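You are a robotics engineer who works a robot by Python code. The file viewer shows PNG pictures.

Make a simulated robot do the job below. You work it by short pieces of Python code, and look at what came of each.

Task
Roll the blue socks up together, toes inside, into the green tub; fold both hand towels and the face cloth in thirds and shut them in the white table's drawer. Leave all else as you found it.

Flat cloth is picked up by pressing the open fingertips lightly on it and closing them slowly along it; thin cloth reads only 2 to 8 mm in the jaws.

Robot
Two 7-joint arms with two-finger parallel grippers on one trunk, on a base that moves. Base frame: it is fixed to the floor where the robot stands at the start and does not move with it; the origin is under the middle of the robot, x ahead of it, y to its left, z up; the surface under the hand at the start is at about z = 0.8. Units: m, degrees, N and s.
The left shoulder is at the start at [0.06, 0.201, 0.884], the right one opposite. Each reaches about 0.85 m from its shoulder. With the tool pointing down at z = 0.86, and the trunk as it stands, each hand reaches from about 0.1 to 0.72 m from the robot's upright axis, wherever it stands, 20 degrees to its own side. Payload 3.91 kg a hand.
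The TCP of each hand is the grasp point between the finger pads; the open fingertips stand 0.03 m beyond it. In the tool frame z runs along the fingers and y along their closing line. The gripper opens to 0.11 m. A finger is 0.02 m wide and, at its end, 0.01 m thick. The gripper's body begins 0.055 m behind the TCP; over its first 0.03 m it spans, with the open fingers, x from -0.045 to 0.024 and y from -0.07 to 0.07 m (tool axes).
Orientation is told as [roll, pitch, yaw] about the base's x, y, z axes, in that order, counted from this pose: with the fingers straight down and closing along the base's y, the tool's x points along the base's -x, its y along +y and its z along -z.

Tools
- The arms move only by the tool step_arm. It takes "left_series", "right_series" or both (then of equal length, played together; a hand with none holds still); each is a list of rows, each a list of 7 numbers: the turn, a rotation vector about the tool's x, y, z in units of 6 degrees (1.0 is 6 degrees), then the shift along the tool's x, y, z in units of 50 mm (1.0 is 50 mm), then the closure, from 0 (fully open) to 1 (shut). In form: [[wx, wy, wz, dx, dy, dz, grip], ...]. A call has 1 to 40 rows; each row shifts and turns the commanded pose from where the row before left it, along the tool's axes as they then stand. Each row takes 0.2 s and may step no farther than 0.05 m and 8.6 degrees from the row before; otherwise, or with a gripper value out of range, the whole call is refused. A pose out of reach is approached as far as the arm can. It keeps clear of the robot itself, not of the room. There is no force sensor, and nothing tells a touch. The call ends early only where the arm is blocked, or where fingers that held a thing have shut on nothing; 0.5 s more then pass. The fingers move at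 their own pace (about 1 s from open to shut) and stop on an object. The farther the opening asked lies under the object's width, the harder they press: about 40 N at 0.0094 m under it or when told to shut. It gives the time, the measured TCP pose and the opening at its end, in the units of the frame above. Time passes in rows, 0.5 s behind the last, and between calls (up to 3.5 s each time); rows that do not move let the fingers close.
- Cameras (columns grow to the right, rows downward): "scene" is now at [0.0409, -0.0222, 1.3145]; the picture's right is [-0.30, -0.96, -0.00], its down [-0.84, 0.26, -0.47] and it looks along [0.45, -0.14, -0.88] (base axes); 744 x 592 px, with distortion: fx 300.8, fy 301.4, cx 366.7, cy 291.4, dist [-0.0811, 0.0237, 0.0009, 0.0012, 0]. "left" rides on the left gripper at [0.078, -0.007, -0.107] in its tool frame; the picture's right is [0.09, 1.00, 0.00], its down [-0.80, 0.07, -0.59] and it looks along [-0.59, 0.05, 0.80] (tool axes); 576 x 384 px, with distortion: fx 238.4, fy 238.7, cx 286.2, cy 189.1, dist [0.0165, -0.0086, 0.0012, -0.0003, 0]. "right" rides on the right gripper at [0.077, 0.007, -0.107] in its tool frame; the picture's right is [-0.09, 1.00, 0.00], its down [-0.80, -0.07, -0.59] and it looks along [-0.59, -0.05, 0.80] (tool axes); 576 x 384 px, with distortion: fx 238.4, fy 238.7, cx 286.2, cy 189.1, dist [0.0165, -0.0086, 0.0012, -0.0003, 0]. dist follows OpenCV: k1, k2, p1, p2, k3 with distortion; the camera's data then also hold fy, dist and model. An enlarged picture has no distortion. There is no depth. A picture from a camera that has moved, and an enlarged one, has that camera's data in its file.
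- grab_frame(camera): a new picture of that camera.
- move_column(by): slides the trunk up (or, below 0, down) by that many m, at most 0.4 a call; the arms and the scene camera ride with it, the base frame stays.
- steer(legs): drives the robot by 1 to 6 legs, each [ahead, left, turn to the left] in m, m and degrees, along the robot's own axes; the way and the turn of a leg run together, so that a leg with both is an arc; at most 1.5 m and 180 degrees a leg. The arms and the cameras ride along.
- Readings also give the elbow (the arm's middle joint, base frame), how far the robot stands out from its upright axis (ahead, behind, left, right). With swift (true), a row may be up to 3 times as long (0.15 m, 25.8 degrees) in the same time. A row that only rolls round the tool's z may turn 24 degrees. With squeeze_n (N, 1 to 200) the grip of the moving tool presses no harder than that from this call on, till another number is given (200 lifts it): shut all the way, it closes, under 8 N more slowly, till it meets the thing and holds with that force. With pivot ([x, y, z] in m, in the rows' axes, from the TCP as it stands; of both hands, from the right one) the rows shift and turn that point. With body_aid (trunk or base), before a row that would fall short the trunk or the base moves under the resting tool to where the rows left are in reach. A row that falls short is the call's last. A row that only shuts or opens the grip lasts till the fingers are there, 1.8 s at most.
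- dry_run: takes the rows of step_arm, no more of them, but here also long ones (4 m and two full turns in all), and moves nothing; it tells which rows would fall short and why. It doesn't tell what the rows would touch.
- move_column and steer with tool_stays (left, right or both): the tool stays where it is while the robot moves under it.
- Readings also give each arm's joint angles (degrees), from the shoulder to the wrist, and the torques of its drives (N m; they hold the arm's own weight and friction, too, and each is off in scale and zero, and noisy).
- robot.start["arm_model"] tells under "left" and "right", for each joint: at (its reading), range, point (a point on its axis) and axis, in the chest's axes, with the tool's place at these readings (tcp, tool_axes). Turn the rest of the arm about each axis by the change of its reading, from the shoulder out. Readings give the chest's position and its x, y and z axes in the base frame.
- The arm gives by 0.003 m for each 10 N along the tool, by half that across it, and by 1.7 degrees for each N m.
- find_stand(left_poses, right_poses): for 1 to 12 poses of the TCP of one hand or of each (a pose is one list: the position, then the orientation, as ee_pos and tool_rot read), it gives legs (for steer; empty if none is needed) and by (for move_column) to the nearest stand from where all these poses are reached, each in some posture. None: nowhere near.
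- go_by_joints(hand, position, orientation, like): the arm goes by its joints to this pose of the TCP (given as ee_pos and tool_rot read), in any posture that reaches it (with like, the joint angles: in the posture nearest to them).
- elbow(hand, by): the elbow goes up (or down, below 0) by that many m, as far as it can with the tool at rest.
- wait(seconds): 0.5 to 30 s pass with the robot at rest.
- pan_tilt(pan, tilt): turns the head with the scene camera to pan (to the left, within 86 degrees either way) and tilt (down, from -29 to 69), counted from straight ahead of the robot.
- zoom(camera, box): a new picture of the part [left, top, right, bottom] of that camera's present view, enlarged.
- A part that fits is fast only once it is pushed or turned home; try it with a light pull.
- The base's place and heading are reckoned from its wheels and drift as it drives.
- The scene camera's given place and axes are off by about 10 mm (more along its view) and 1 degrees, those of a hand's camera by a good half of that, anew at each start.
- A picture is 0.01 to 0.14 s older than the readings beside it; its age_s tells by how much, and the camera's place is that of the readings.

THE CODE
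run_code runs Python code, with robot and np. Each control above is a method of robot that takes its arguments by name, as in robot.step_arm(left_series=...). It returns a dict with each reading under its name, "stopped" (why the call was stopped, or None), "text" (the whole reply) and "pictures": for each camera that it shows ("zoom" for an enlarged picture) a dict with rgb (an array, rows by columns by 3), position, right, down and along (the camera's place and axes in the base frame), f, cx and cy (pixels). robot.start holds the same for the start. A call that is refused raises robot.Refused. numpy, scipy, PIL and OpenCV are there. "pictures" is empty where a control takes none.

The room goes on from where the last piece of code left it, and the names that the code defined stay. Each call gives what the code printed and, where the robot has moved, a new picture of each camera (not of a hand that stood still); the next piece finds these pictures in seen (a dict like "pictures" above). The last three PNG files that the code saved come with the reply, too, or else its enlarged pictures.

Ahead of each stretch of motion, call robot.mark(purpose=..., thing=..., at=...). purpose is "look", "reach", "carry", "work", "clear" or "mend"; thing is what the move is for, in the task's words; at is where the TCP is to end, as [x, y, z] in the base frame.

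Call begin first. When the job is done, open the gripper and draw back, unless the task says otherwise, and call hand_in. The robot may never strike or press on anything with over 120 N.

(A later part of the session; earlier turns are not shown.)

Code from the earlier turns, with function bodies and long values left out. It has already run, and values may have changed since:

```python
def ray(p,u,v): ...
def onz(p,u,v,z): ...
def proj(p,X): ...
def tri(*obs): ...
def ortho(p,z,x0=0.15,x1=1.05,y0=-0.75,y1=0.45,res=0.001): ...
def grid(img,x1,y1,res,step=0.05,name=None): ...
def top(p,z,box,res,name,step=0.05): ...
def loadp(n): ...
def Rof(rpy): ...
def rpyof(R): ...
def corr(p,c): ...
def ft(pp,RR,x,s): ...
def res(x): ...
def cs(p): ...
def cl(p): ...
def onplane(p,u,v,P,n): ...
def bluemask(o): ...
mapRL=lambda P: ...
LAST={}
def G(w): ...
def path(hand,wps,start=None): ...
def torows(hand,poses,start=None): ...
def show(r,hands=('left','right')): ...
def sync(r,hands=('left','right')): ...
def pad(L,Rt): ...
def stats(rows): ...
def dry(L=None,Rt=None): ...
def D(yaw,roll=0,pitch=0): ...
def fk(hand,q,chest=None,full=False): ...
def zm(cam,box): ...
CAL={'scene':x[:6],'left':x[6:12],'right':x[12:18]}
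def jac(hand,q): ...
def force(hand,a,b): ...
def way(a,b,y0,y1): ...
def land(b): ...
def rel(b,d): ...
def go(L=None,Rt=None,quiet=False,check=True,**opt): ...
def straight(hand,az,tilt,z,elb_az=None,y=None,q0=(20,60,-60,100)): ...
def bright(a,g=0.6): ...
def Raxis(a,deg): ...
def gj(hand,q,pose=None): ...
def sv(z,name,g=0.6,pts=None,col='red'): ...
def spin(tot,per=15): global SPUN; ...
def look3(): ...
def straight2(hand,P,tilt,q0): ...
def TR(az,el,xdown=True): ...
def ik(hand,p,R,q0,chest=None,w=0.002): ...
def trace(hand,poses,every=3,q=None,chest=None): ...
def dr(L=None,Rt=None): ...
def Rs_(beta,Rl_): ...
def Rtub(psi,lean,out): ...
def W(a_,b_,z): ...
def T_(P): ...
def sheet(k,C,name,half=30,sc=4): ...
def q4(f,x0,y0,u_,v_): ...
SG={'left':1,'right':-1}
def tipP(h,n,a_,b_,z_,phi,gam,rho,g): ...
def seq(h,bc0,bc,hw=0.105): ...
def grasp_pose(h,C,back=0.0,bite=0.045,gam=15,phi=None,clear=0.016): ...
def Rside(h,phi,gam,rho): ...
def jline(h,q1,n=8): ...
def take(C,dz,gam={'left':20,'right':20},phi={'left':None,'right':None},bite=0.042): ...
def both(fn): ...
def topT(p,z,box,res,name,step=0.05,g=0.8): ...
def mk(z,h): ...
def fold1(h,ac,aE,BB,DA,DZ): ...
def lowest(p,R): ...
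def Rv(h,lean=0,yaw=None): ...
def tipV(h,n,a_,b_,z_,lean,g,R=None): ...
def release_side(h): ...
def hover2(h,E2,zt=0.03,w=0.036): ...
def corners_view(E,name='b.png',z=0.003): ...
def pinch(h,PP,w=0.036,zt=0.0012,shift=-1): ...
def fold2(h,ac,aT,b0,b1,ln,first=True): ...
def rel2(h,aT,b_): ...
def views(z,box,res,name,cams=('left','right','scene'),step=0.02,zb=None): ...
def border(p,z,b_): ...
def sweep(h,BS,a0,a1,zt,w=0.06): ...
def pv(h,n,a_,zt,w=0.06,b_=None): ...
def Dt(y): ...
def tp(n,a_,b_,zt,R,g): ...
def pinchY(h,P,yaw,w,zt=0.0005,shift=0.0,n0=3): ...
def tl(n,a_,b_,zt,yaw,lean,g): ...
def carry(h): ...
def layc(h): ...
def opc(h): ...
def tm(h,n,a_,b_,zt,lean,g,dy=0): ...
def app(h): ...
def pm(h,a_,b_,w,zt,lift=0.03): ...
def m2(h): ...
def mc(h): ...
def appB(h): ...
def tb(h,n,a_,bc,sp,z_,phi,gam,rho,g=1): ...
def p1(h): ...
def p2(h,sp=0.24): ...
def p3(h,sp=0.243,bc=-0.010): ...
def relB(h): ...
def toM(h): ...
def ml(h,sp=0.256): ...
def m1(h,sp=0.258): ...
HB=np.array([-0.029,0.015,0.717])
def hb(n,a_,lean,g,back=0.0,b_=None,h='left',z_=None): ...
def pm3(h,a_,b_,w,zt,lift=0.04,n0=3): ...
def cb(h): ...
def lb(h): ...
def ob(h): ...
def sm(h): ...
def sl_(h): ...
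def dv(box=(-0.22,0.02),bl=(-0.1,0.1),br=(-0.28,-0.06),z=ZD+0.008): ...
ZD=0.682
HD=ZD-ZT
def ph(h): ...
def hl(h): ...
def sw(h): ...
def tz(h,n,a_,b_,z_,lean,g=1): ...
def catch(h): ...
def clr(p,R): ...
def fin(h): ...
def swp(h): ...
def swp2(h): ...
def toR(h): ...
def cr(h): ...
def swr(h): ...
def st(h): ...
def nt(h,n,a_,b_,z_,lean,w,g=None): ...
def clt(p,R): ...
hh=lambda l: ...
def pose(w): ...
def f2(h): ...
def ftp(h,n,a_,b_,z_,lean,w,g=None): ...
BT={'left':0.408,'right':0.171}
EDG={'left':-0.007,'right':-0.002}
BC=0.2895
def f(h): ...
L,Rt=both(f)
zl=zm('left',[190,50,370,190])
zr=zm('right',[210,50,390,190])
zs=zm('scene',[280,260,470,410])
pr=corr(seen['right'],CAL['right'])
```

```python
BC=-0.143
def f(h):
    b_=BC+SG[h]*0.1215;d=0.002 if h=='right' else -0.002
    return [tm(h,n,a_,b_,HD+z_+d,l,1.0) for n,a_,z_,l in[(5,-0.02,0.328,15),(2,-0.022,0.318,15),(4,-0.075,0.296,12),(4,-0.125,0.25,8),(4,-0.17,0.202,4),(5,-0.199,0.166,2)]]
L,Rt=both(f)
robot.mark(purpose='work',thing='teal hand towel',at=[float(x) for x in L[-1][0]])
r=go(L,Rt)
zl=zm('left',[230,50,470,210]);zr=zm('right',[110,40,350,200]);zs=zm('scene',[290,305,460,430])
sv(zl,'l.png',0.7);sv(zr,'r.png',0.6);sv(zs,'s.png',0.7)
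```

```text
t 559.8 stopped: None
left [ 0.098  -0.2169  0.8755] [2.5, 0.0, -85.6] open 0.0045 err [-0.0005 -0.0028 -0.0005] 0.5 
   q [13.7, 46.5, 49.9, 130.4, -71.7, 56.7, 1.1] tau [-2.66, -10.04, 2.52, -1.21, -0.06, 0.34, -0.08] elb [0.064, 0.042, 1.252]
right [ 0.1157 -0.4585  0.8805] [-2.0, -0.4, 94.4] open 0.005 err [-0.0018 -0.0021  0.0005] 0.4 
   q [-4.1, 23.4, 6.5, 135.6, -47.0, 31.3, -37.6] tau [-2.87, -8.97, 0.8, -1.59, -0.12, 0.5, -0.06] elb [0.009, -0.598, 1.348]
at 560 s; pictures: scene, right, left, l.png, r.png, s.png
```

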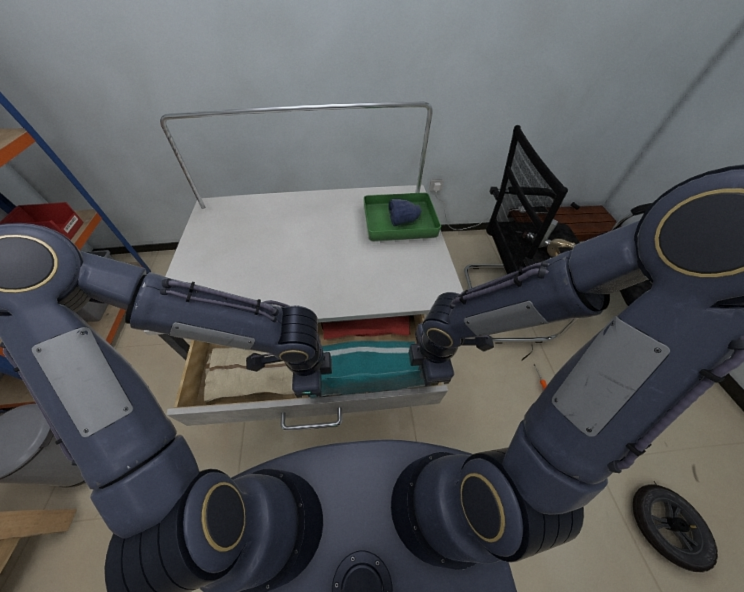

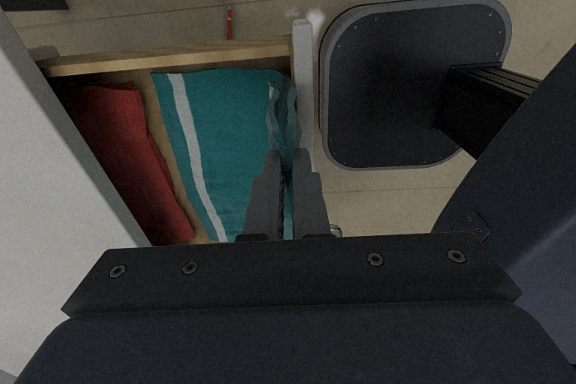

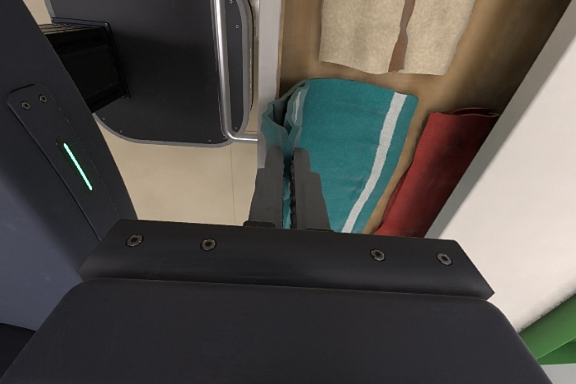

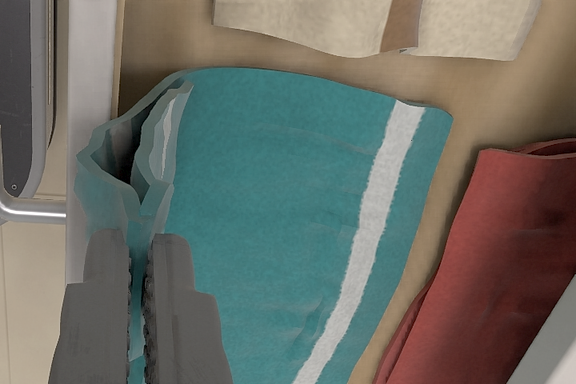

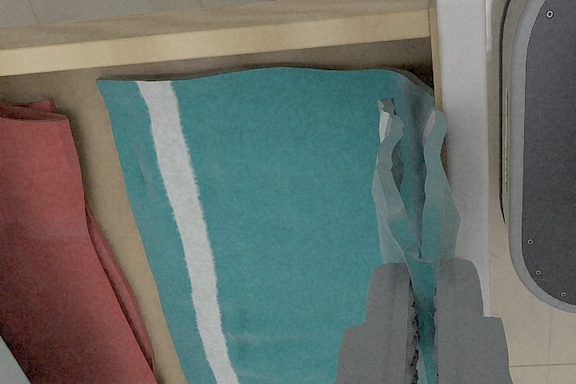

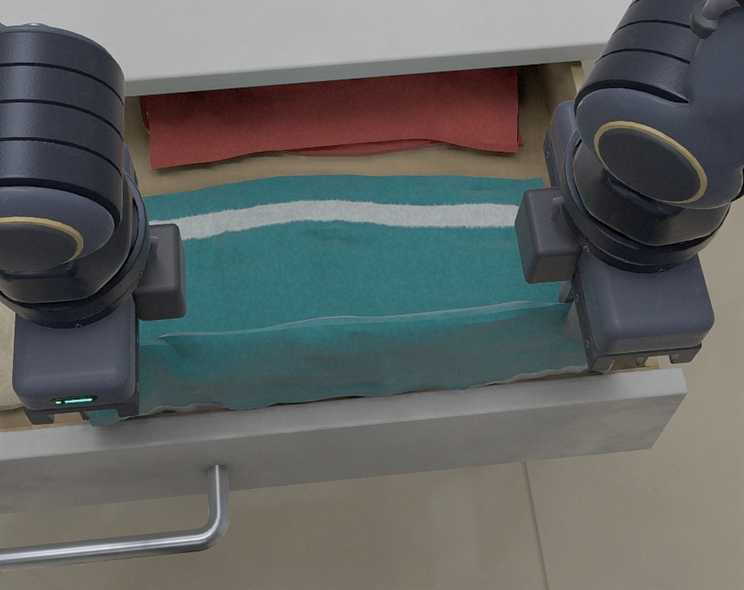

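```python
print('hemL',[T_(onz(zl,u,v,ZD+0.003))[:2].round(3).tolist() for u,v in [(453,117),(430,180),(410,255),(360,365)]])
print('hemR',[T_(onz(zr,u,v,ZD+0.003))[:2].round(3).tolist() for u,v in [(97,81),(120,160),(147,260),(178,380)]])
print('hemS',[T_(onz(zs,u,v,ZD+0.003))[:2].round(3).tolist() for u,v in [(150,196),(260,179),(340,175),(440,177),(540,180)]])
print('edgeL',[T_(onz(zl,u,v,ZD+0.003))[:2].round(3).tolist() for u,v in [(350,87),(280,72),(200,68)]],'edgeR',[T_(onz(zr,u,v,ZD+0.003))[:2].round(3).tolist() for u,v in [(200,78),(300,70),(385,72)]])
for h_ in (0.005,0.015,0.025,0.035): print(h_,T_(onz(zl,189,84,ZD+h_))[:2],T_(onz(zr,385,99,ZD+h_))[:2])
```

```text
hemL [[-0.031, -0.017], [-0.03, -0.051], [-0.024, -0.098], [-0.027, -0.184]]
hemR [[-0.036, -0.301], [-0.032, -0.263], [-0.025, -0.205], [-0.012, -0.115]]
hemS [[-0.026, -0.029], [-0.02, -0.105], [-0.022, -0.161], [-0.03, -0.23], [-0.038, -0.299]]
edgeL [[-0.089, -0.007], [-0.126, -0.003], [-0.166, -0.004]] edgeR [[-0.087, -0.298], [-0.137, -0.298], [-0.177, -0.294]]
0.005 [-0.1704 -0.0109] [-0.1757 -0.2825]
0.015 [-0.1719 -0.0086] [-0.1769 -0.2846]
0.025 [-0.1733 -0.0064] [-0.1781 -0.2867]
0.035 [-0.1747 -0.0042] [-0.1793 -0.2888]
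at 560 s; pictures: none, as the robot has not moved
```

```python
def f(h):
    b_=BC-0.003+SG[h]*0.1215;d=-0.003 if h=='right' else 0.0
    return [tm(h,n,a_+d,b_,HD+z_,l,1.0) for n,a_,z_,l in[(3,-0.19,0.149,2),(3,-0.152,0.142,3),(3,-0.112,0.126,5),(3,-0.076,0.099,8),(3,-0.053,0.066,12),(4,-0.041,0.033,15)]]
L,Rt=both(f)
print([clt(p,R) for p,R,g in L])
robot.mark(purpose='work',thing='teal hand towel',at=[float(x) for x in L[-1][0]])
r=go(L,Rt)
zl=zm('left',[70,60,370,240]);zr=zm('right',[220,50,520,230]);zs=zm('scene',[290,305,460,430])
sv(zl,'l.png',0.7);sv(zr,'r.png',0.6);sv(zs,'s.png',0.7)
```

```text
[0.185, 0.179, 0.173, 0.166, 0.155, 0.145, 0.135, 0.124, 0.113, 0.102, 0.09, 0.079, 0.068, 0.057, 0.047, 0.038, 0.03, 0.023, 0.016]
t 564.3 stopped: None
left [ 0.2495 -0.2073  0.7441] [14.9, 0.0, -85.7] open 0.0045 err [-0.     -0.002   0.0001] 0.2 
   q [12.6, 68.7, 31.9, 107.0, -103.2, 49.0, 2.9] tau [-3.63, -14.63, 3.79, -0.53, -0.27, 0.55, -0.18] elb [0.135, 0.02, 1.144]
right [ 0.2651 -0.4494  0.7443] [-14.9, -0.3, 94.5] open 0.005 err [-0.0005 -0.0017  0.0003] 0.3 
   q [-25.0, 62.0, -32.2, 112.1, -72.3, -6.6, -8.4] tau [-4.53, -14.37, -2.2, -0.59, 0.04, 0.63, -0.06] elb [0.133, -0.427, 1.244]
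at 564 s; pictures: scene, right, left, l.png, r.png, s.png
```

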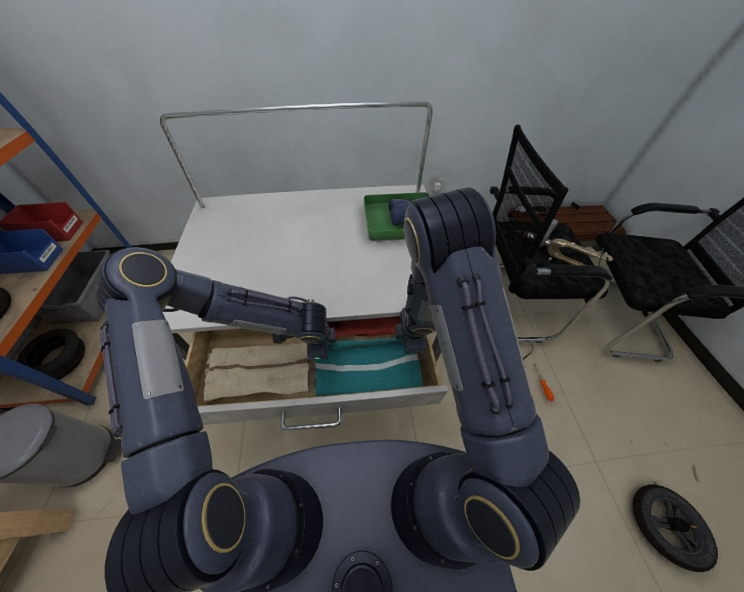

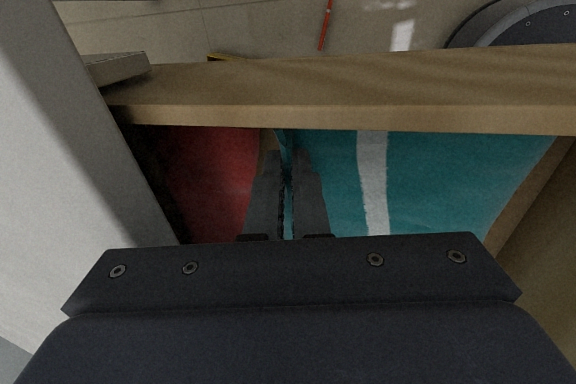

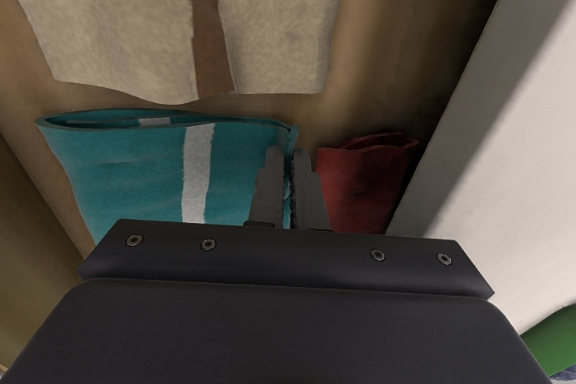

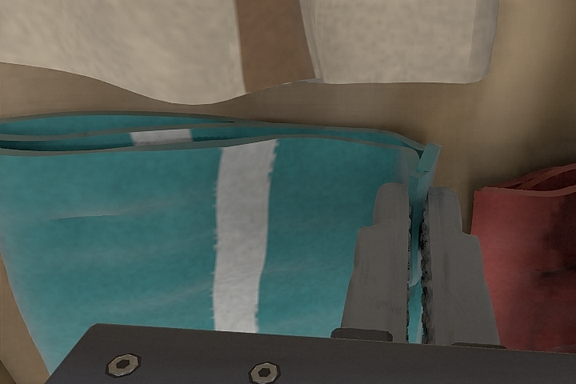

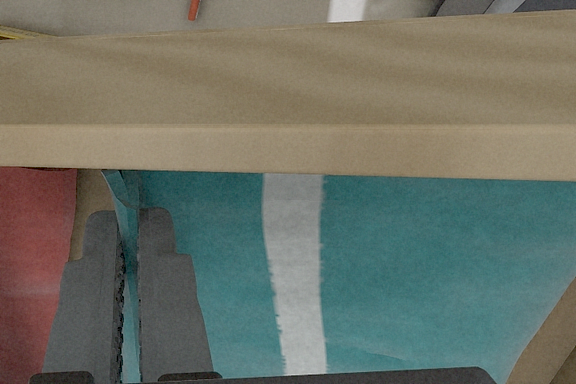

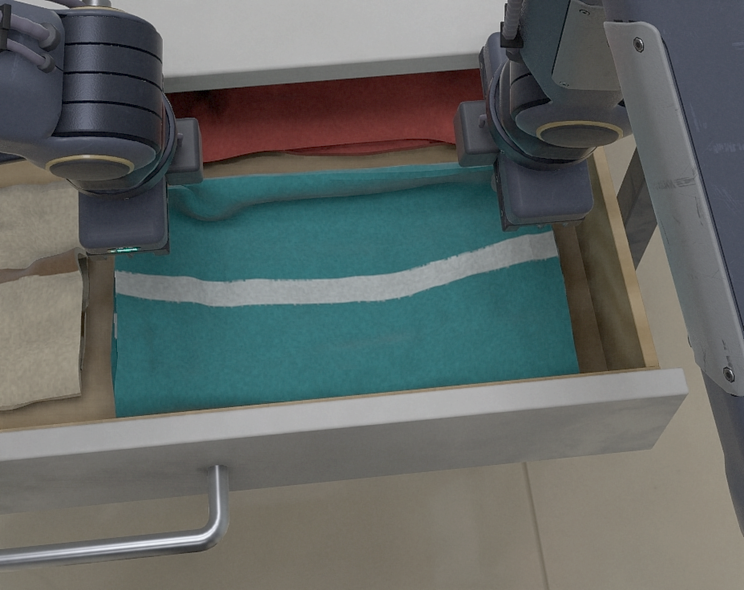

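```python
zs2=zm('scene',[325,330,410,372]);sv(zs2,'s.png',0.55)
zl2=zm('left',[245,100,335,230]);sv(zl2,'l.png',0.55)
print(proj(zs2,np.array([W(-0.044,b_,ZD+0.043) for b_ in(-0.05,-0.1,-0.15,-0.2,-0.25)])))
print([T_(onz(pl_,u,v,ZD+0.008))[:2].round(3).tolist() for pl_ in[corr(seen['left'],CAL['left'])] for u,v in [(37,121),(48,121),(70,185),(95,243)]])
```

```text
[[ 40.3923 234.6937]
 [195.1107 222.0507]
 [348.6281 209.5058]
 [500.9587 197.0579]
 [652.1159 184.7059]]
[[-0.181, -0.006], [-0.176, -0.006], [-0.183, -0.049], [-0.187, -0.105]]
at 564 s; pictures: s.png, l.png
```

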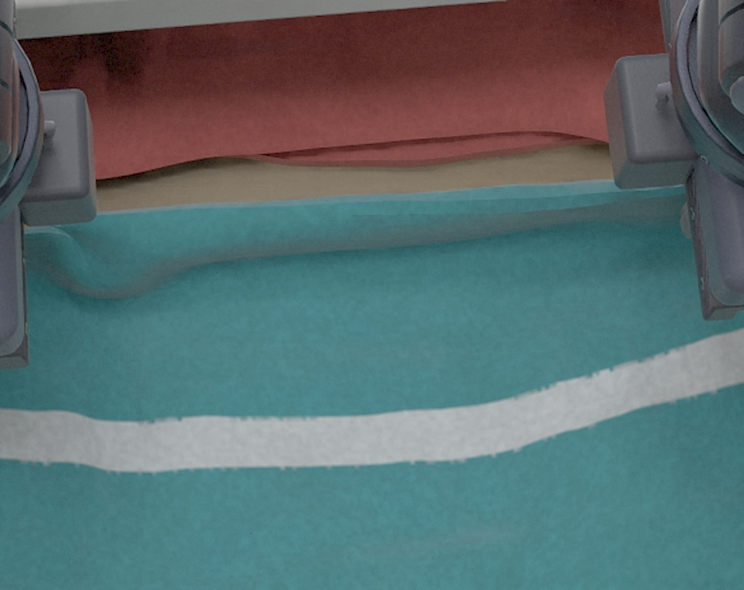

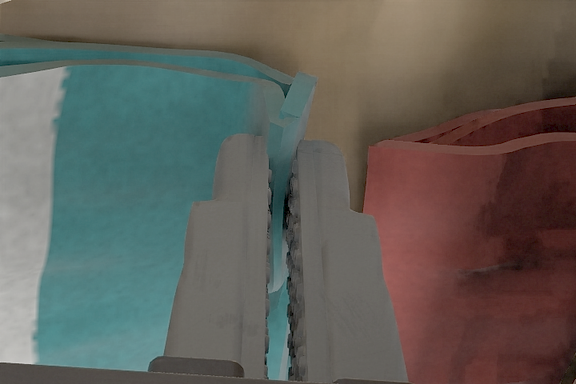

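```python
def f(h):
    b_=BC-0.003+SG[h]*0.1215;d=-0.002 if h=='right' else 0.0
    return [tm(h,3,-0.032+d,b_,HD+0.028,18,1.0),tm(h,1,-0.031+d,b_,HD+0.028,18,G(0.008)),tm(h,2,-0.0255+d,b_,HD+0.03,19,G(0.019)),tm(h,2,-0.0255+d,b_,HD+0.03,19,G(0.019)),tm(h,5,-0.034+d,b_-SG[h]*0.012,HD+0.075,19,G(0.019))]
L,Rt=both(f)
print([clt(p,R) for p,R,g in L])
robot.mark(purpose='clear',thing='teal hand towel',at=[float(x) for x in L[-1][0]])
r=go(L,Rt)
zl=zm('left',[70,40,400,230]);zr=zm('right',[200,30,520,230]);zs=zm('scene',[290,305,460,430])
sv(zl,'l.png',0.7);sv(zr,'r.png',0.6);sv(zs,'s.png',0.7)
```

```text
[0.014, 0.013, 0.012, 0.012, 0.011, 0.011, 0.011, 0.011, 0.014, 0.02, 0.03, 0.042, 0.057]
t 567.9 stopped: None
left [ 0.2548 -0.2187  0.7852] [19.2, 0.2, -85.5] open 0.0188 err [-0.0006 -0.0019 -0.0002] 0.3 
   q [9.6, 63.7, 33.7, 109.9, -103.0, 50.9, 6.5] tau [-3.8, -12.96, 4.16, -0.84, -0.43, -0.1, -0.11] elb [0.128, 0.011, 1.175]
right [ 0.2695 -0.4366  0.7865] [-19.3, 0.0, 94.6] open 0.0193 err [-0.0011 -0.0013  0.0011] 0.3 
   q [-32.7, 57.5, -36.6, 115.7, -67.6, -7.3, -10.3] tau [-4.65, -13.45, -1.43, -1.6, 0.05, 0.04, -0.08] elb [0.101, -0.411, 1.275]
at 568 s; pictures: scene, right, left, l.png, r.png, s.png
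```

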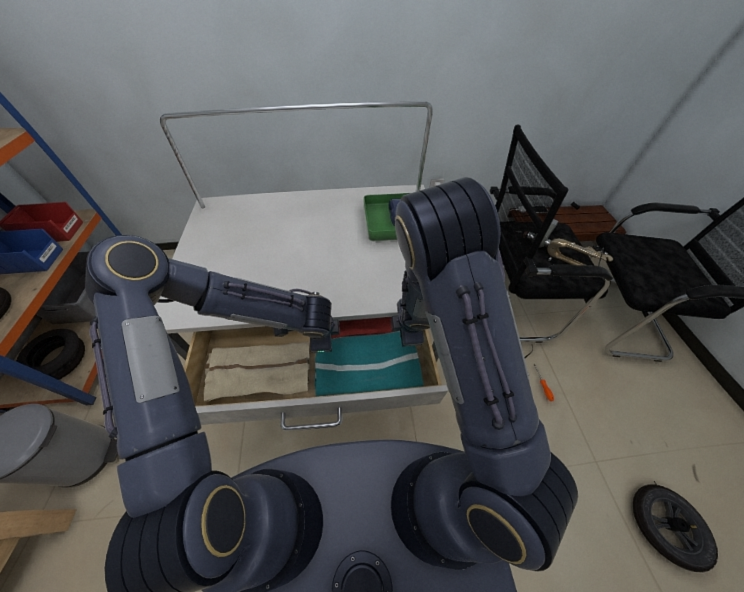

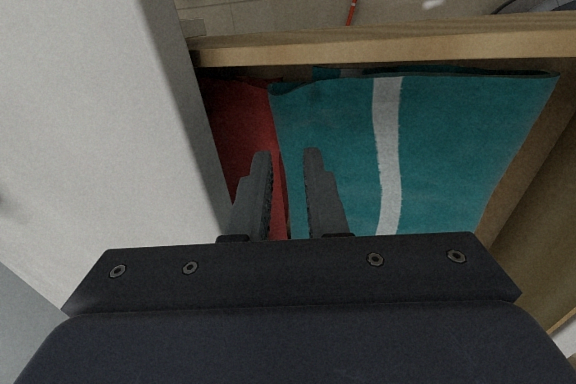

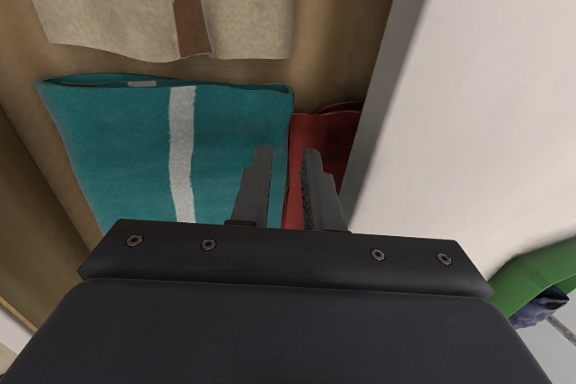

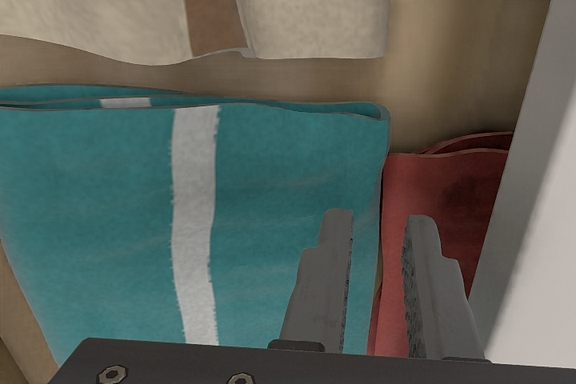

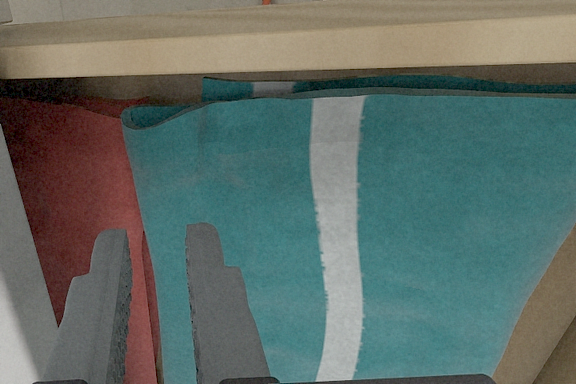

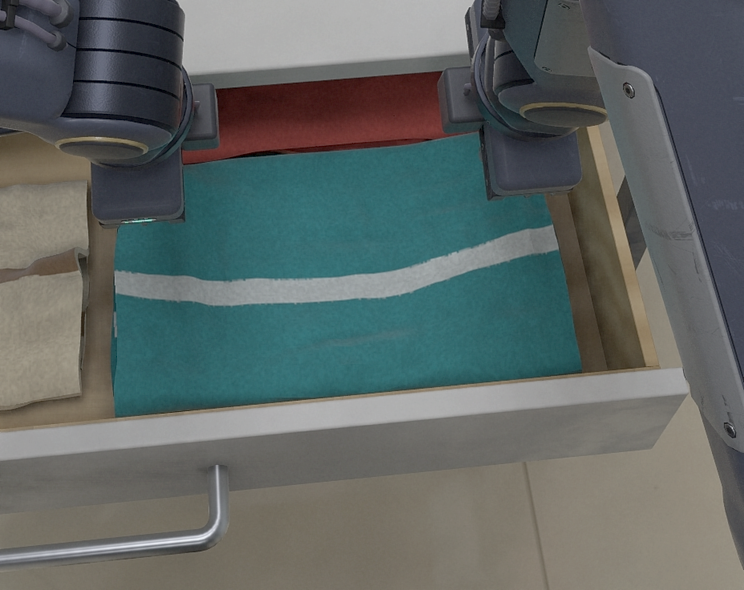

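```python
pl=corr(seen['left'],CAL['left']);pr=corr(seen['right'],CAL['right'])
print('teal L',[T_(onz(pl,u,v,ZD+0.01))[:2].round(3).tolist() for u,v in [(36,82),(293,91),(100,230),(284,200)]])
print('teal R',[T_(onz(pr,u,v,ZD+0.01))[:2].round(3).tolist() for u,v in [(558,75),(268,90),(475,230),(290,238)]],T_(onz(pr,312,67,ZD+0.003)))
print('beige',[T_(onz(pl,u,v,ZD+0.01))[:2].round(3).tolist() for u,v in [(45,38),(292,58)]])
zs=zm('scene',[190,325,350,445]);sv(zs,'s.png',0.7)
zl=zm('left',[20,40,320,130]);sv(zl,'l.png',0.6)
zr=zm('right',[250,30,576,130]);sv(zr,'r.png',0.55)
print(HB)
```

```text
teal L [[-0.178, -0.005], [-0.011, -0.01], [-0.185, -0.13], [-0.01, -0.127]]
teal R [[-0.178, -0.295], [0.002, -0.286], [-0.178, -0.171], [-0.004, -0.109]] [-0.0337 -0.301   0.685 ]
beige [[-0.164, 0.019], [-0.015, 0.014]]
[-0.029  0.015  0.717]
at 568 s; pictures: s.png, l.png, r.png
```

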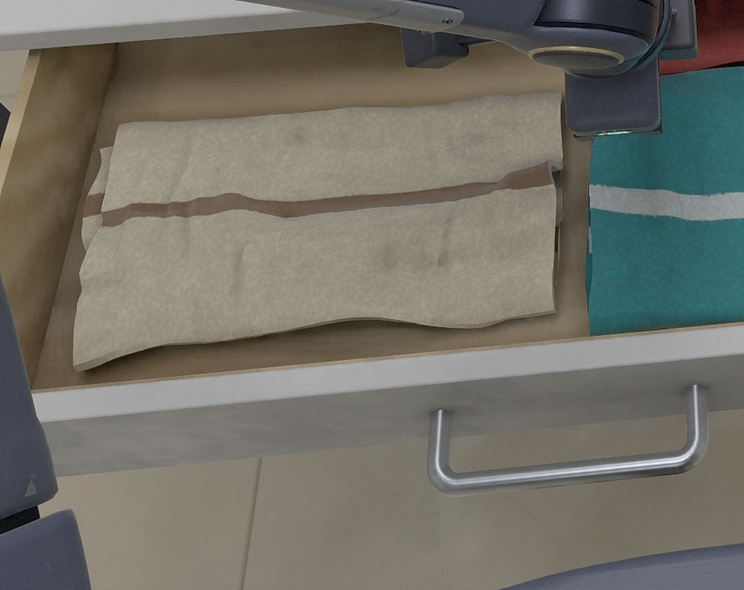

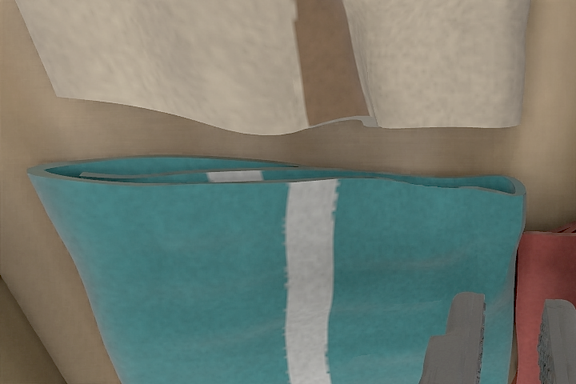

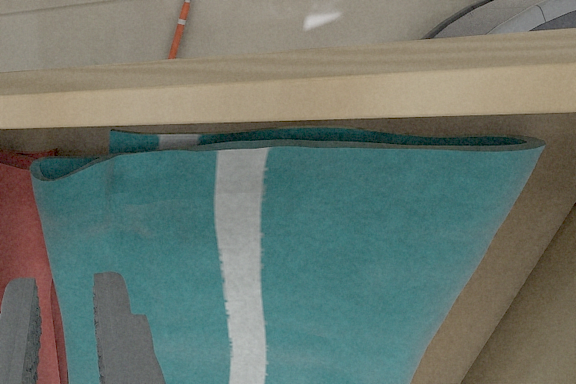

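```python
print([T_(onz(zs,u,v,0.717))[:2].round(4).tolist() for u,v in [(470,484),(570,475),(670,465)]])
AH=-0.2655
L=path('left',[tm('left',4,-0.075,-0.02,0.015,14,G(0.024)),tm('left',6,-0.24,0.012,0.012,5,G(0.03)),hb(3,AH-0.002,3,G(0.03),back=0.055),hb(4,AH-0.001,3,G(0.03))])
Rt=path('right',[tm('right',4,-0.075,-0.27,0.03,19,G(0.04)),tm('right',9,-0.17,-0.36,0.13,15,0.0)])
for p,R,g in L: print(T_(p+0.03*R[:,2]).round(3),end=' ')
print()
L2=path('left',[hb(2,AH,3,G(0.016)),hb(8,-0.15,16,G(0.016)),hb(9,-0.034,35,G(0.016))],start=L[-1])
print([clt(p,R) for p,R,g in L2])
dr(L+L2,Rt)
```

```text
[[-0.2598, 0.0531], [-0.2603, -0.0002], [-0.2603, -0.054]]
[-0.04  -0.033  0.777] [-0.049 -0.029  0.795] [-0.061 -0.024  0.808] [-0.075 -0.02   0.813] [-0.095 -0.015  0.813] [-0.124 -0.008  0.812] [-0.158 -0.002  0.812] [-0.191  0.004  0.811] [-0.22   0.009  0.811] [-0.24   0.012  0.81 ] [-0.254  0.013  0.799] [-0.265  0.014  0.777] [-0.27   0.015  0.756] [-0.269  0.015  0.741] [-0.269  0.015  0.726] [-0.268  0.015  0.713] [-0.266  0.015  0.701] 
[0.202, 0.201, 0.199, 0.191, 0.179, 0.164, 0.148, 0.132, 0.116, 0.104, 0.093, 0.083, 0.073, 0.064, 0.054, 0.046, 0.037, 0.029, 0.022]
L (36, np.float64(0.0333), np.float64(2.11)) R (36, np.float64(0.0219), np.float64(0.44)) left hand would fall short: row 12, 13, 14, 15 (row 12: the arm would meet the robot's body; short by 0.006 m and 0.0 degrees; another posture of the arm reaches the last pose; with body_aid the robot looks for a place from which the rows are in reach)
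at 568 s; pictures: scene
```

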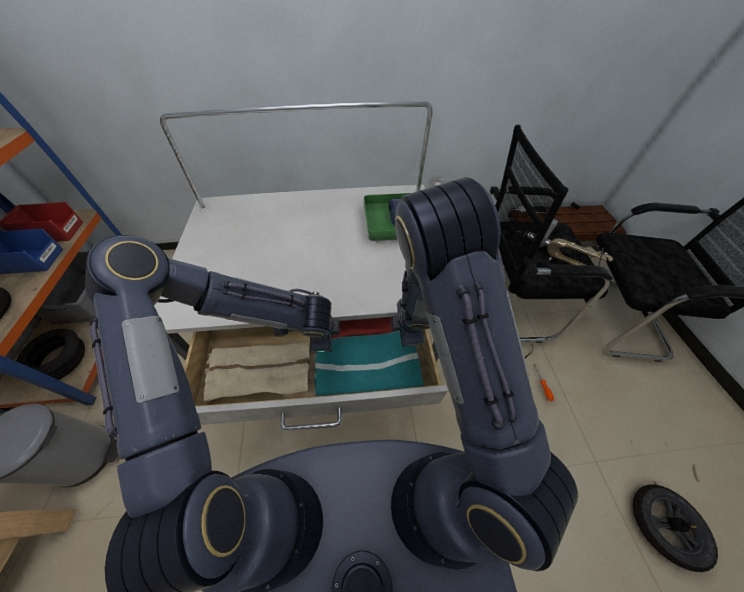

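```python
AH=-0.2645
for b_,ln in[(0.015,0),(0.03,0),(0.03,-3)]:
    L=path('left',[tm('left',4,-0.075,-0.02,0.015,14,G(0.024)),tm('left',6,-0.235,b_-0.003,0.008,ln+1,G(0.028)),hb(3,AH,ln,G(0.028),back=0.055,b_=b_),hb(4,AH,ln,G(0.028),b_=b_)])
    L2=path('left',[hb(2,AH+0.002,ln,G(0.016),b_=b_),hb(8,-0.15,16,G(0.016),b_=b_),hb(9,-0.034,35,G(0.016),b_=b_)],start=L[-1])
    if dr(L+L2,Rt): break
print(b_,ln)
for p,R,g in L[8:]: print(T_(p+0.03*R[:,2]).round(3),end=' ')
```

```text
L (36, np.float64(0.0316), np.float64(2.17)) R (36, np.float64(0.0219), np.float64(0.44)) every row is in reach
0.015 0
[-0.215  0.009  0.808] [-0.235  0.012  0.806] [-0.249  0.013  0.795] [-0.26   0.015  0.775] [-0.264  0.015  0.756] [-0.264  0.015  0.741] [-0.264  0.015  0.727] [-0.264  0.015  0.714] [-0.264  0.015  0.701]
at 568 s; pictures: scene
```

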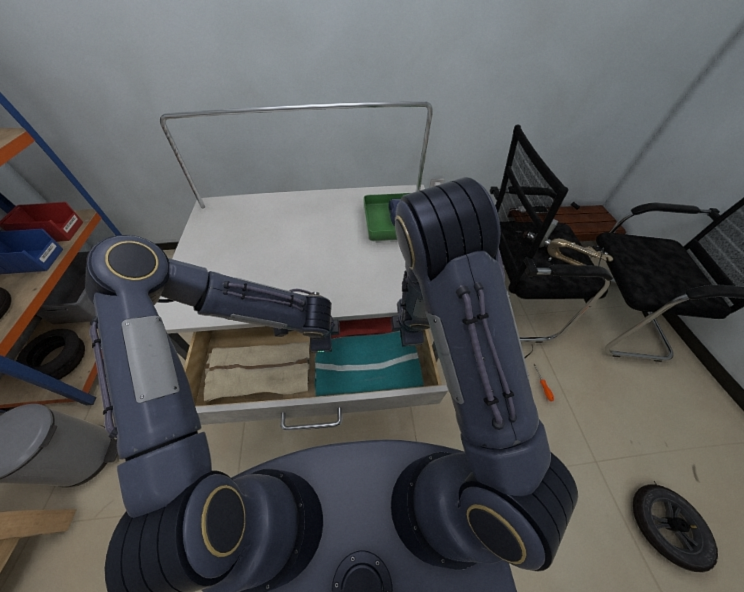

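```python
robot.mark(purpose='reach',thing='drawer handle',at=[float(x) for x in L[-1][0]])
Lrest=L[13:]
r=go(L[:13],Rt)
pl=corr(robot.grab_frame(camera='left')['pictures']['left'],CAL['left'])
sv(pl,'l.png',0.7,pts=np.array([W(AH,b,0.717) for b in(0.05,0.03,0.015,0,-0.03)]))
zs=zm('scene',[190,300,460,440]);sv(zs,'s.png',0.7)
```

```text
t 571.5 stopped: None
left [ 0.0303 -0.1841  0.7855] [0.5, -0.1, -85.4] open 0.0288 err [-0.001  -0.0013 -0.0005] 0.5 
   q [15.6, 59.1, 34.4, 142.0, -102.8, 50.5, 24.1] tau [-2.9, -10.36, 2.86, 1.12, 0.04, -0.16, -0.19] elb [0.106, 0.044, 1.19]
right [ 0.1453 -0.5516  0.9571] [-15.2, -0.3, 94.3] open 0.11 err [-0.0019 -0.0018  0.0001] 0.4 
   q [0.8, -0.2, -5.2, 135.2, -34.5, 31.7, -71.0] tau [-1.78, -4.49, 1.55, -3.71, -0.06, -0.27, -0.04] elb [-0.124, -0.627, 1.371]
at 572 s; pictures: scene, right, left, l.png, s.png
```

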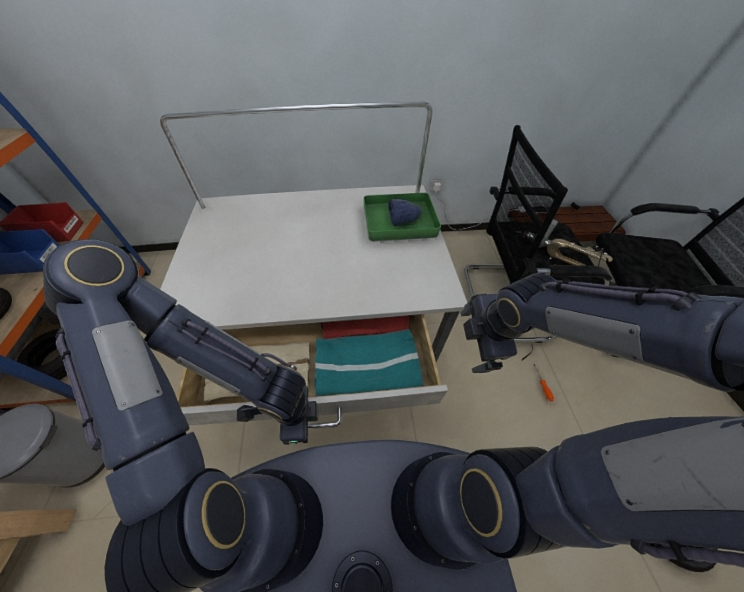

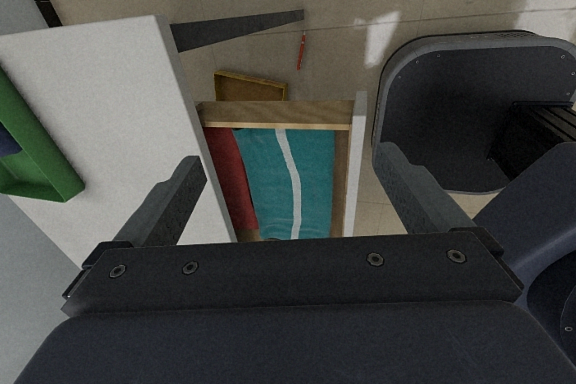

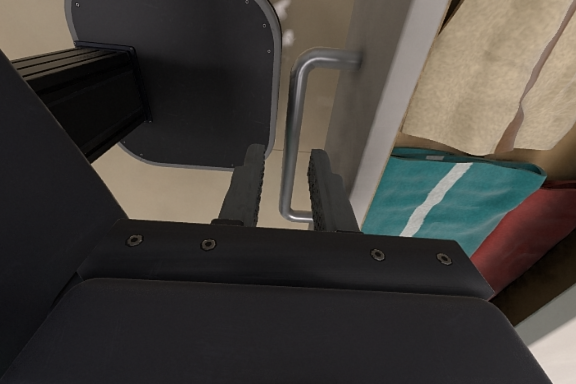

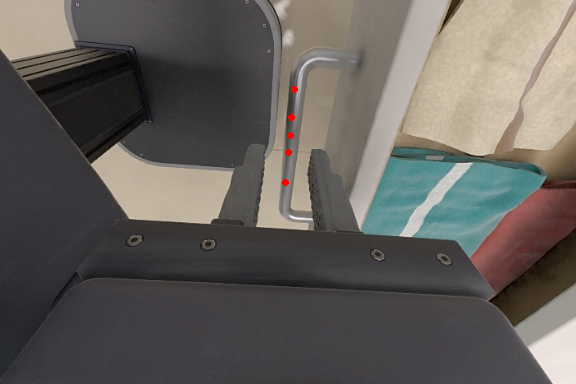

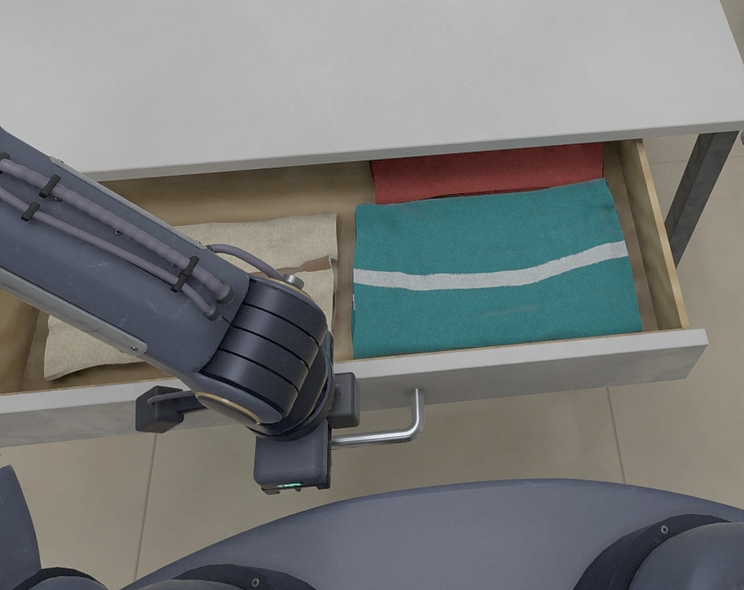

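```python
zl=zm('left',[370,110,576,290]);sv(zl,'l.png',0.6)
zl2=zm('left',[390,0,576,170]);sv(zl2,'l2.png',0.7)
zr=zm('right',[190,110,350,250]);sv(zr,'r.png',0.55)
```

```text
at 572 s; pictures: l.png, l2.png, r.png
```

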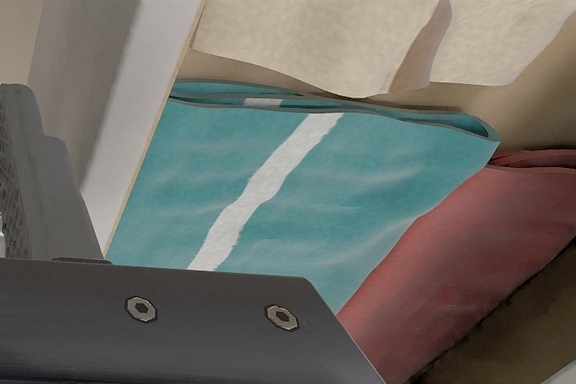

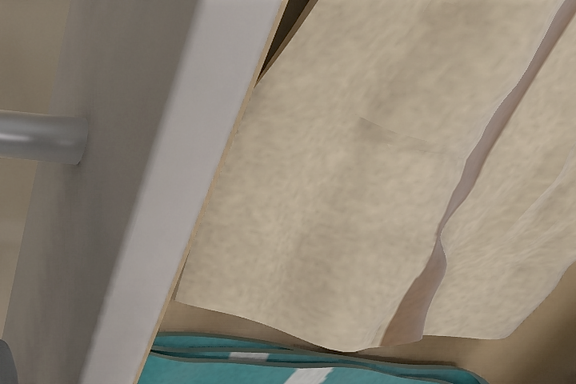

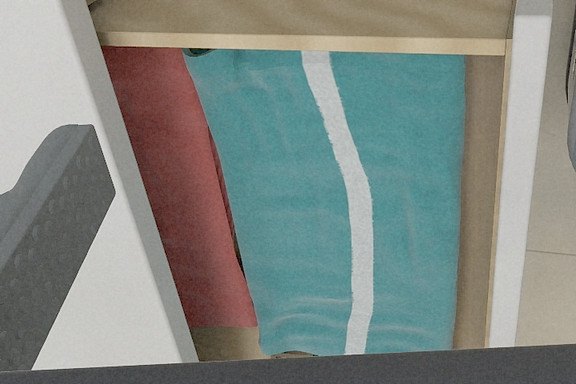

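```python
zs=zm('scene',[280,335,325,400]);sv(zs,'s.png',0.7)
zl3=zm('left',[440,100,540,170]);sv(zl3,'l.png',0.7)
```

```text
at 572 s; pictures: s.png, l.png
```

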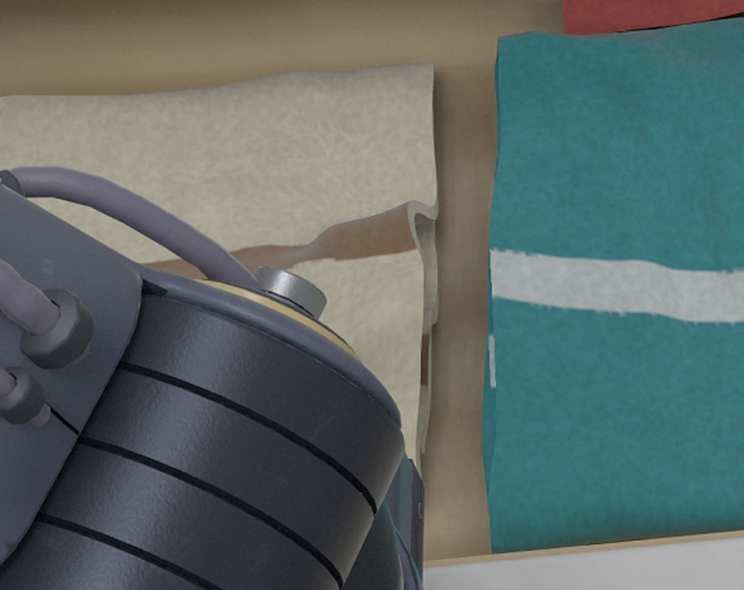

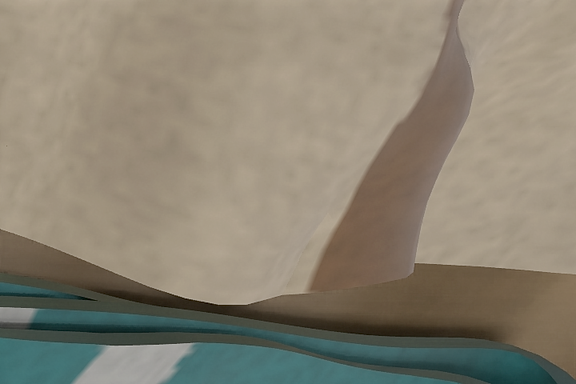

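```python
for nm,o in [('ripple top',((zl3,414,274),(zs,408,204))),('stripe near',((zl3,309,292),(zs,416,249))),('teal stripe',((zl3,150,346),(zs,492,275))),('far corner',((zl2,510,338),(zs,433,65)))]:
    X,e=tri(*o);print(nm,T_(X)-[0,0,ZD],e)
```

```text
ripple top [-0.0747  0.0164  0.0312] [0.0006, 0.0006]
stripe near [-0.0912  0.0131  0.0334] [0.0007, 0.0007]
teal stripe [-0.0935 -0.0077  0.0147] [0.0007, 0.0007]
far corner [-0.0168  0.0121  0.012 ] [0.0011, 0.0011]
at 572 s; pictures: none, as the robot has not moved
```

```python
r0=dict(LAST)
robot.mark(purpose='reach',thing='drawer handle',at=[float(x) for x in Lrest[-1][0]])
r=go(Lrest,None,quiet=True)
L2=path('left',[hb(2,AH+0.003,0,G(0.016)),hb(8,-0.15,16,G(0.016)),hb(10,-0.036,35,G(0.016))])
robot.mark(purpose='work',thing="white table's drawer",at=[float(x) for x in L2[-1][0]])
r=go(L2,None)
pl=corr(robot.grab_frame(camera='left')['pictures']['left'],CAL['left']);sv(pl,'l.png',0.6)
zs=zm('scene',[140,290,480,400]);sv(zs,'s.png',0.7)
```

```text
t 577.6 stopped: None
left [ 0.2459 -0.1675  0.7271] [34.5, -0.1, -85.3] open 0.0171 err [-0.0052 -0.002  -0.0014] 0.5 
   q [18.8, 72.0, 25.8, 117.5, -145.0, 57.2, 32.4] tau [-4.89, -16.57, 5.31, -3.05, -2.09, 1.4, -0.2] elb [0.131, 0.046, 1.115]
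at 578 s; pictures: scene, left, l.png, s.png
```

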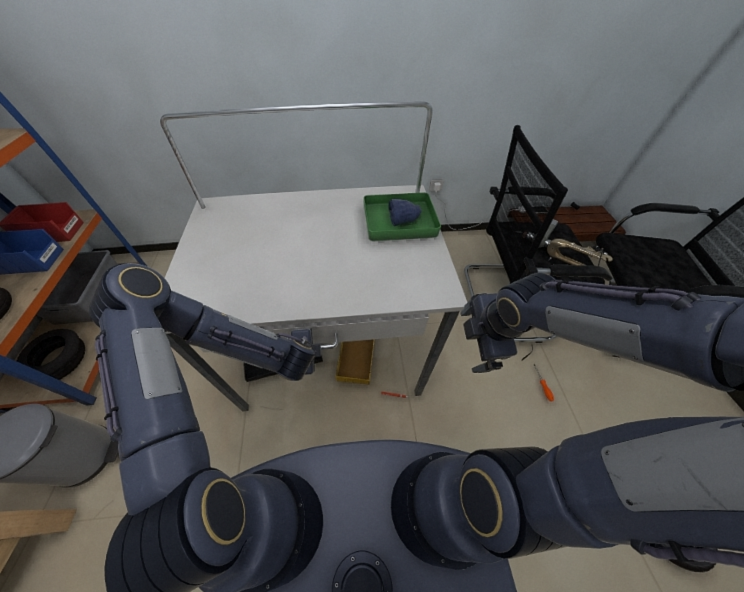

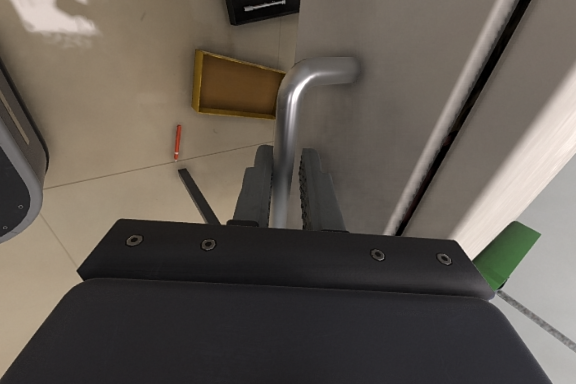

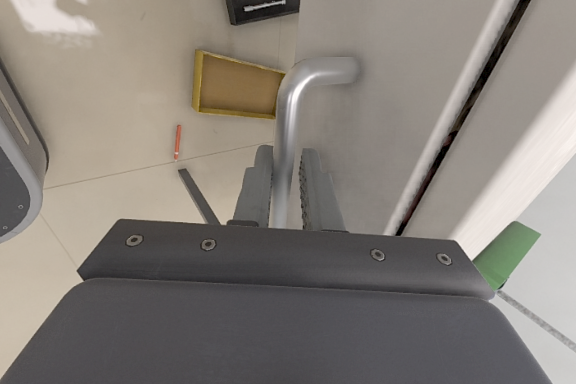

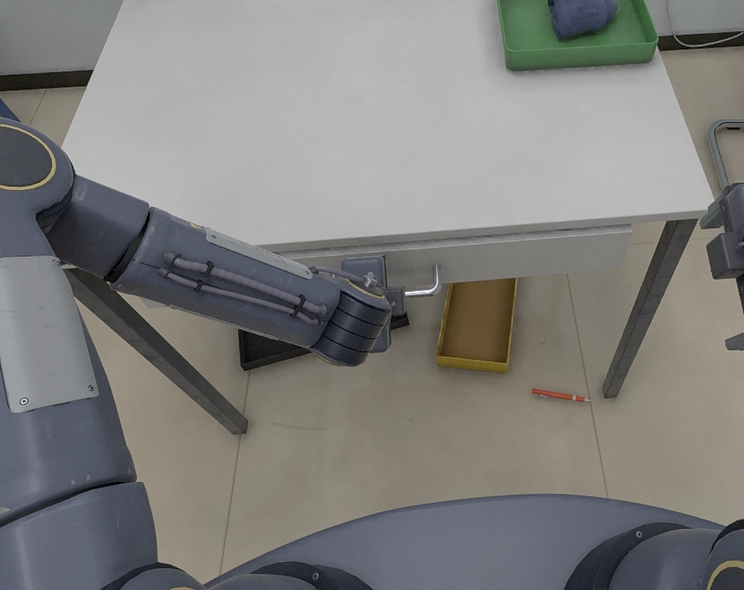

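```python
def barpos(r):
    p=np.array(r['left_ee_pos']);R=Rof(r['left_tool_rot']);return T_(p+0.014*R[:,2]).round(4)
print(barpos(r),force('left',r0,r))
L=path('left',[hb(5,-0.021,38,G(0.016))]);print(clt(*L[-1][:2]))
robot.mark(purpose='work',thing="white table's drawer",at=[float(x) for x in L[-1][0]])
r1=go(L,None);print(barpos(r1),force('left',r,r1))
pl=corr(robot.grab_frame(camera='left')['pictures']['left'],CAL['left'])
sv(pl,'l.png',0.6,pts=np.array([W(-0.029,b,0.717) for b in(0.05,0.03,0.015,0,-0.03)]))
```

```text
[-0.0415  0.0134  0.7156] [-9.  -1.2 -9.4]
0.017
t 579.0 stopped: None
left [ 0.2603 -0.1663  0.7267] [37.4, 0.0, -85.3] open 0.0174 err [-0.0052 -0.0019 -0.0013] 0.6 
   q [18.8, 73.0, 25.5, 115.8, -148.0, 58.0, 33.3] tau [-5.16, -17.44, 6.02, -3.94, -2.38, 1.62, -0.25] elb [0.132, 0.045, 1.11]
[-0.0264  0.0135  0.7156] [-2.2  0.2 -0.9]
at 579 s; pictures: scene, left, l.png
```

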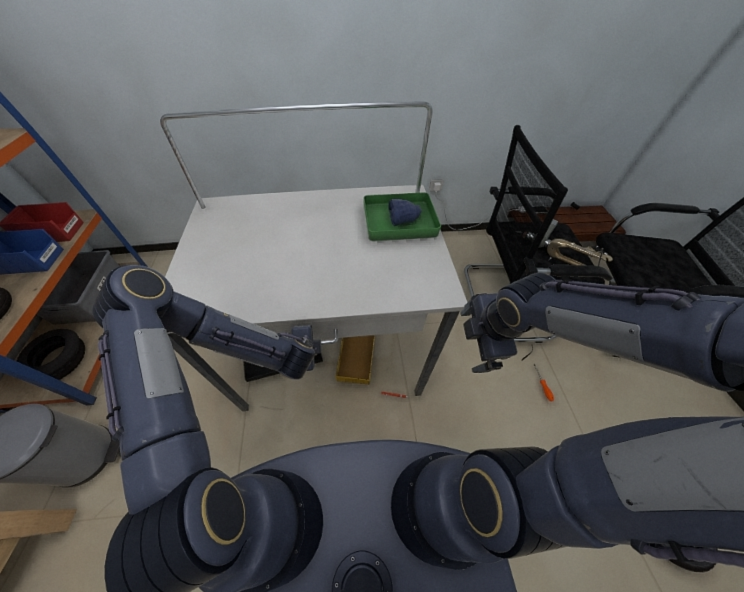

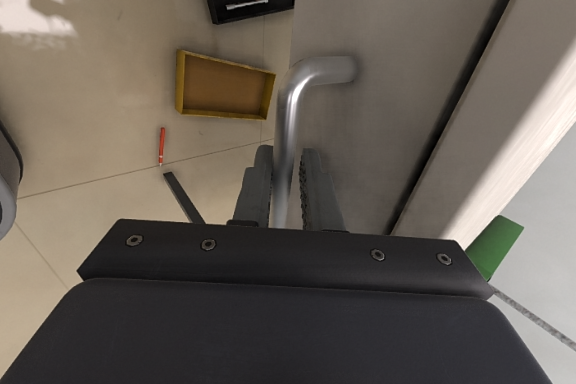

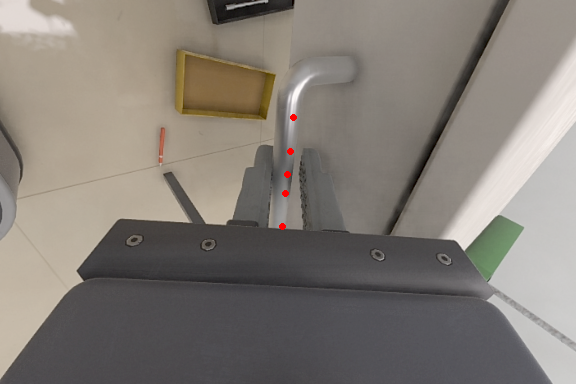

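```python
L=path('left',[hb(3,-0.0155,39,G(0.016))]);print(clt(*L[-1][:2]))
robot.mark(purpose='work',thing="white table's drawer",at=[float(x) for x in L[-1][0]])
r2=go(L,None);print(barpos(r2),force('left',r1,r2))
```

```text
0.015
t 579.9 stopped: None
left [ 0.2652 -0.166   0.7267] [38.6, 0.1, -85.2] open 0.0174 err [-0.0056 -0.002  -0.0012] 0.5 
   q [18.9, 73.5, 25.4, 115.2, -149.4, 58.7, 33.8] tau [-5.07, -17.43, 6.08, -4.1, -2.32, 1.44, -0.3] elb [0.133, 0.045, 1.107]
[-0.0213  0.0135  0.7158] [-0.5  0.1  0.5]
at 580 s; pictures: scene, left
```

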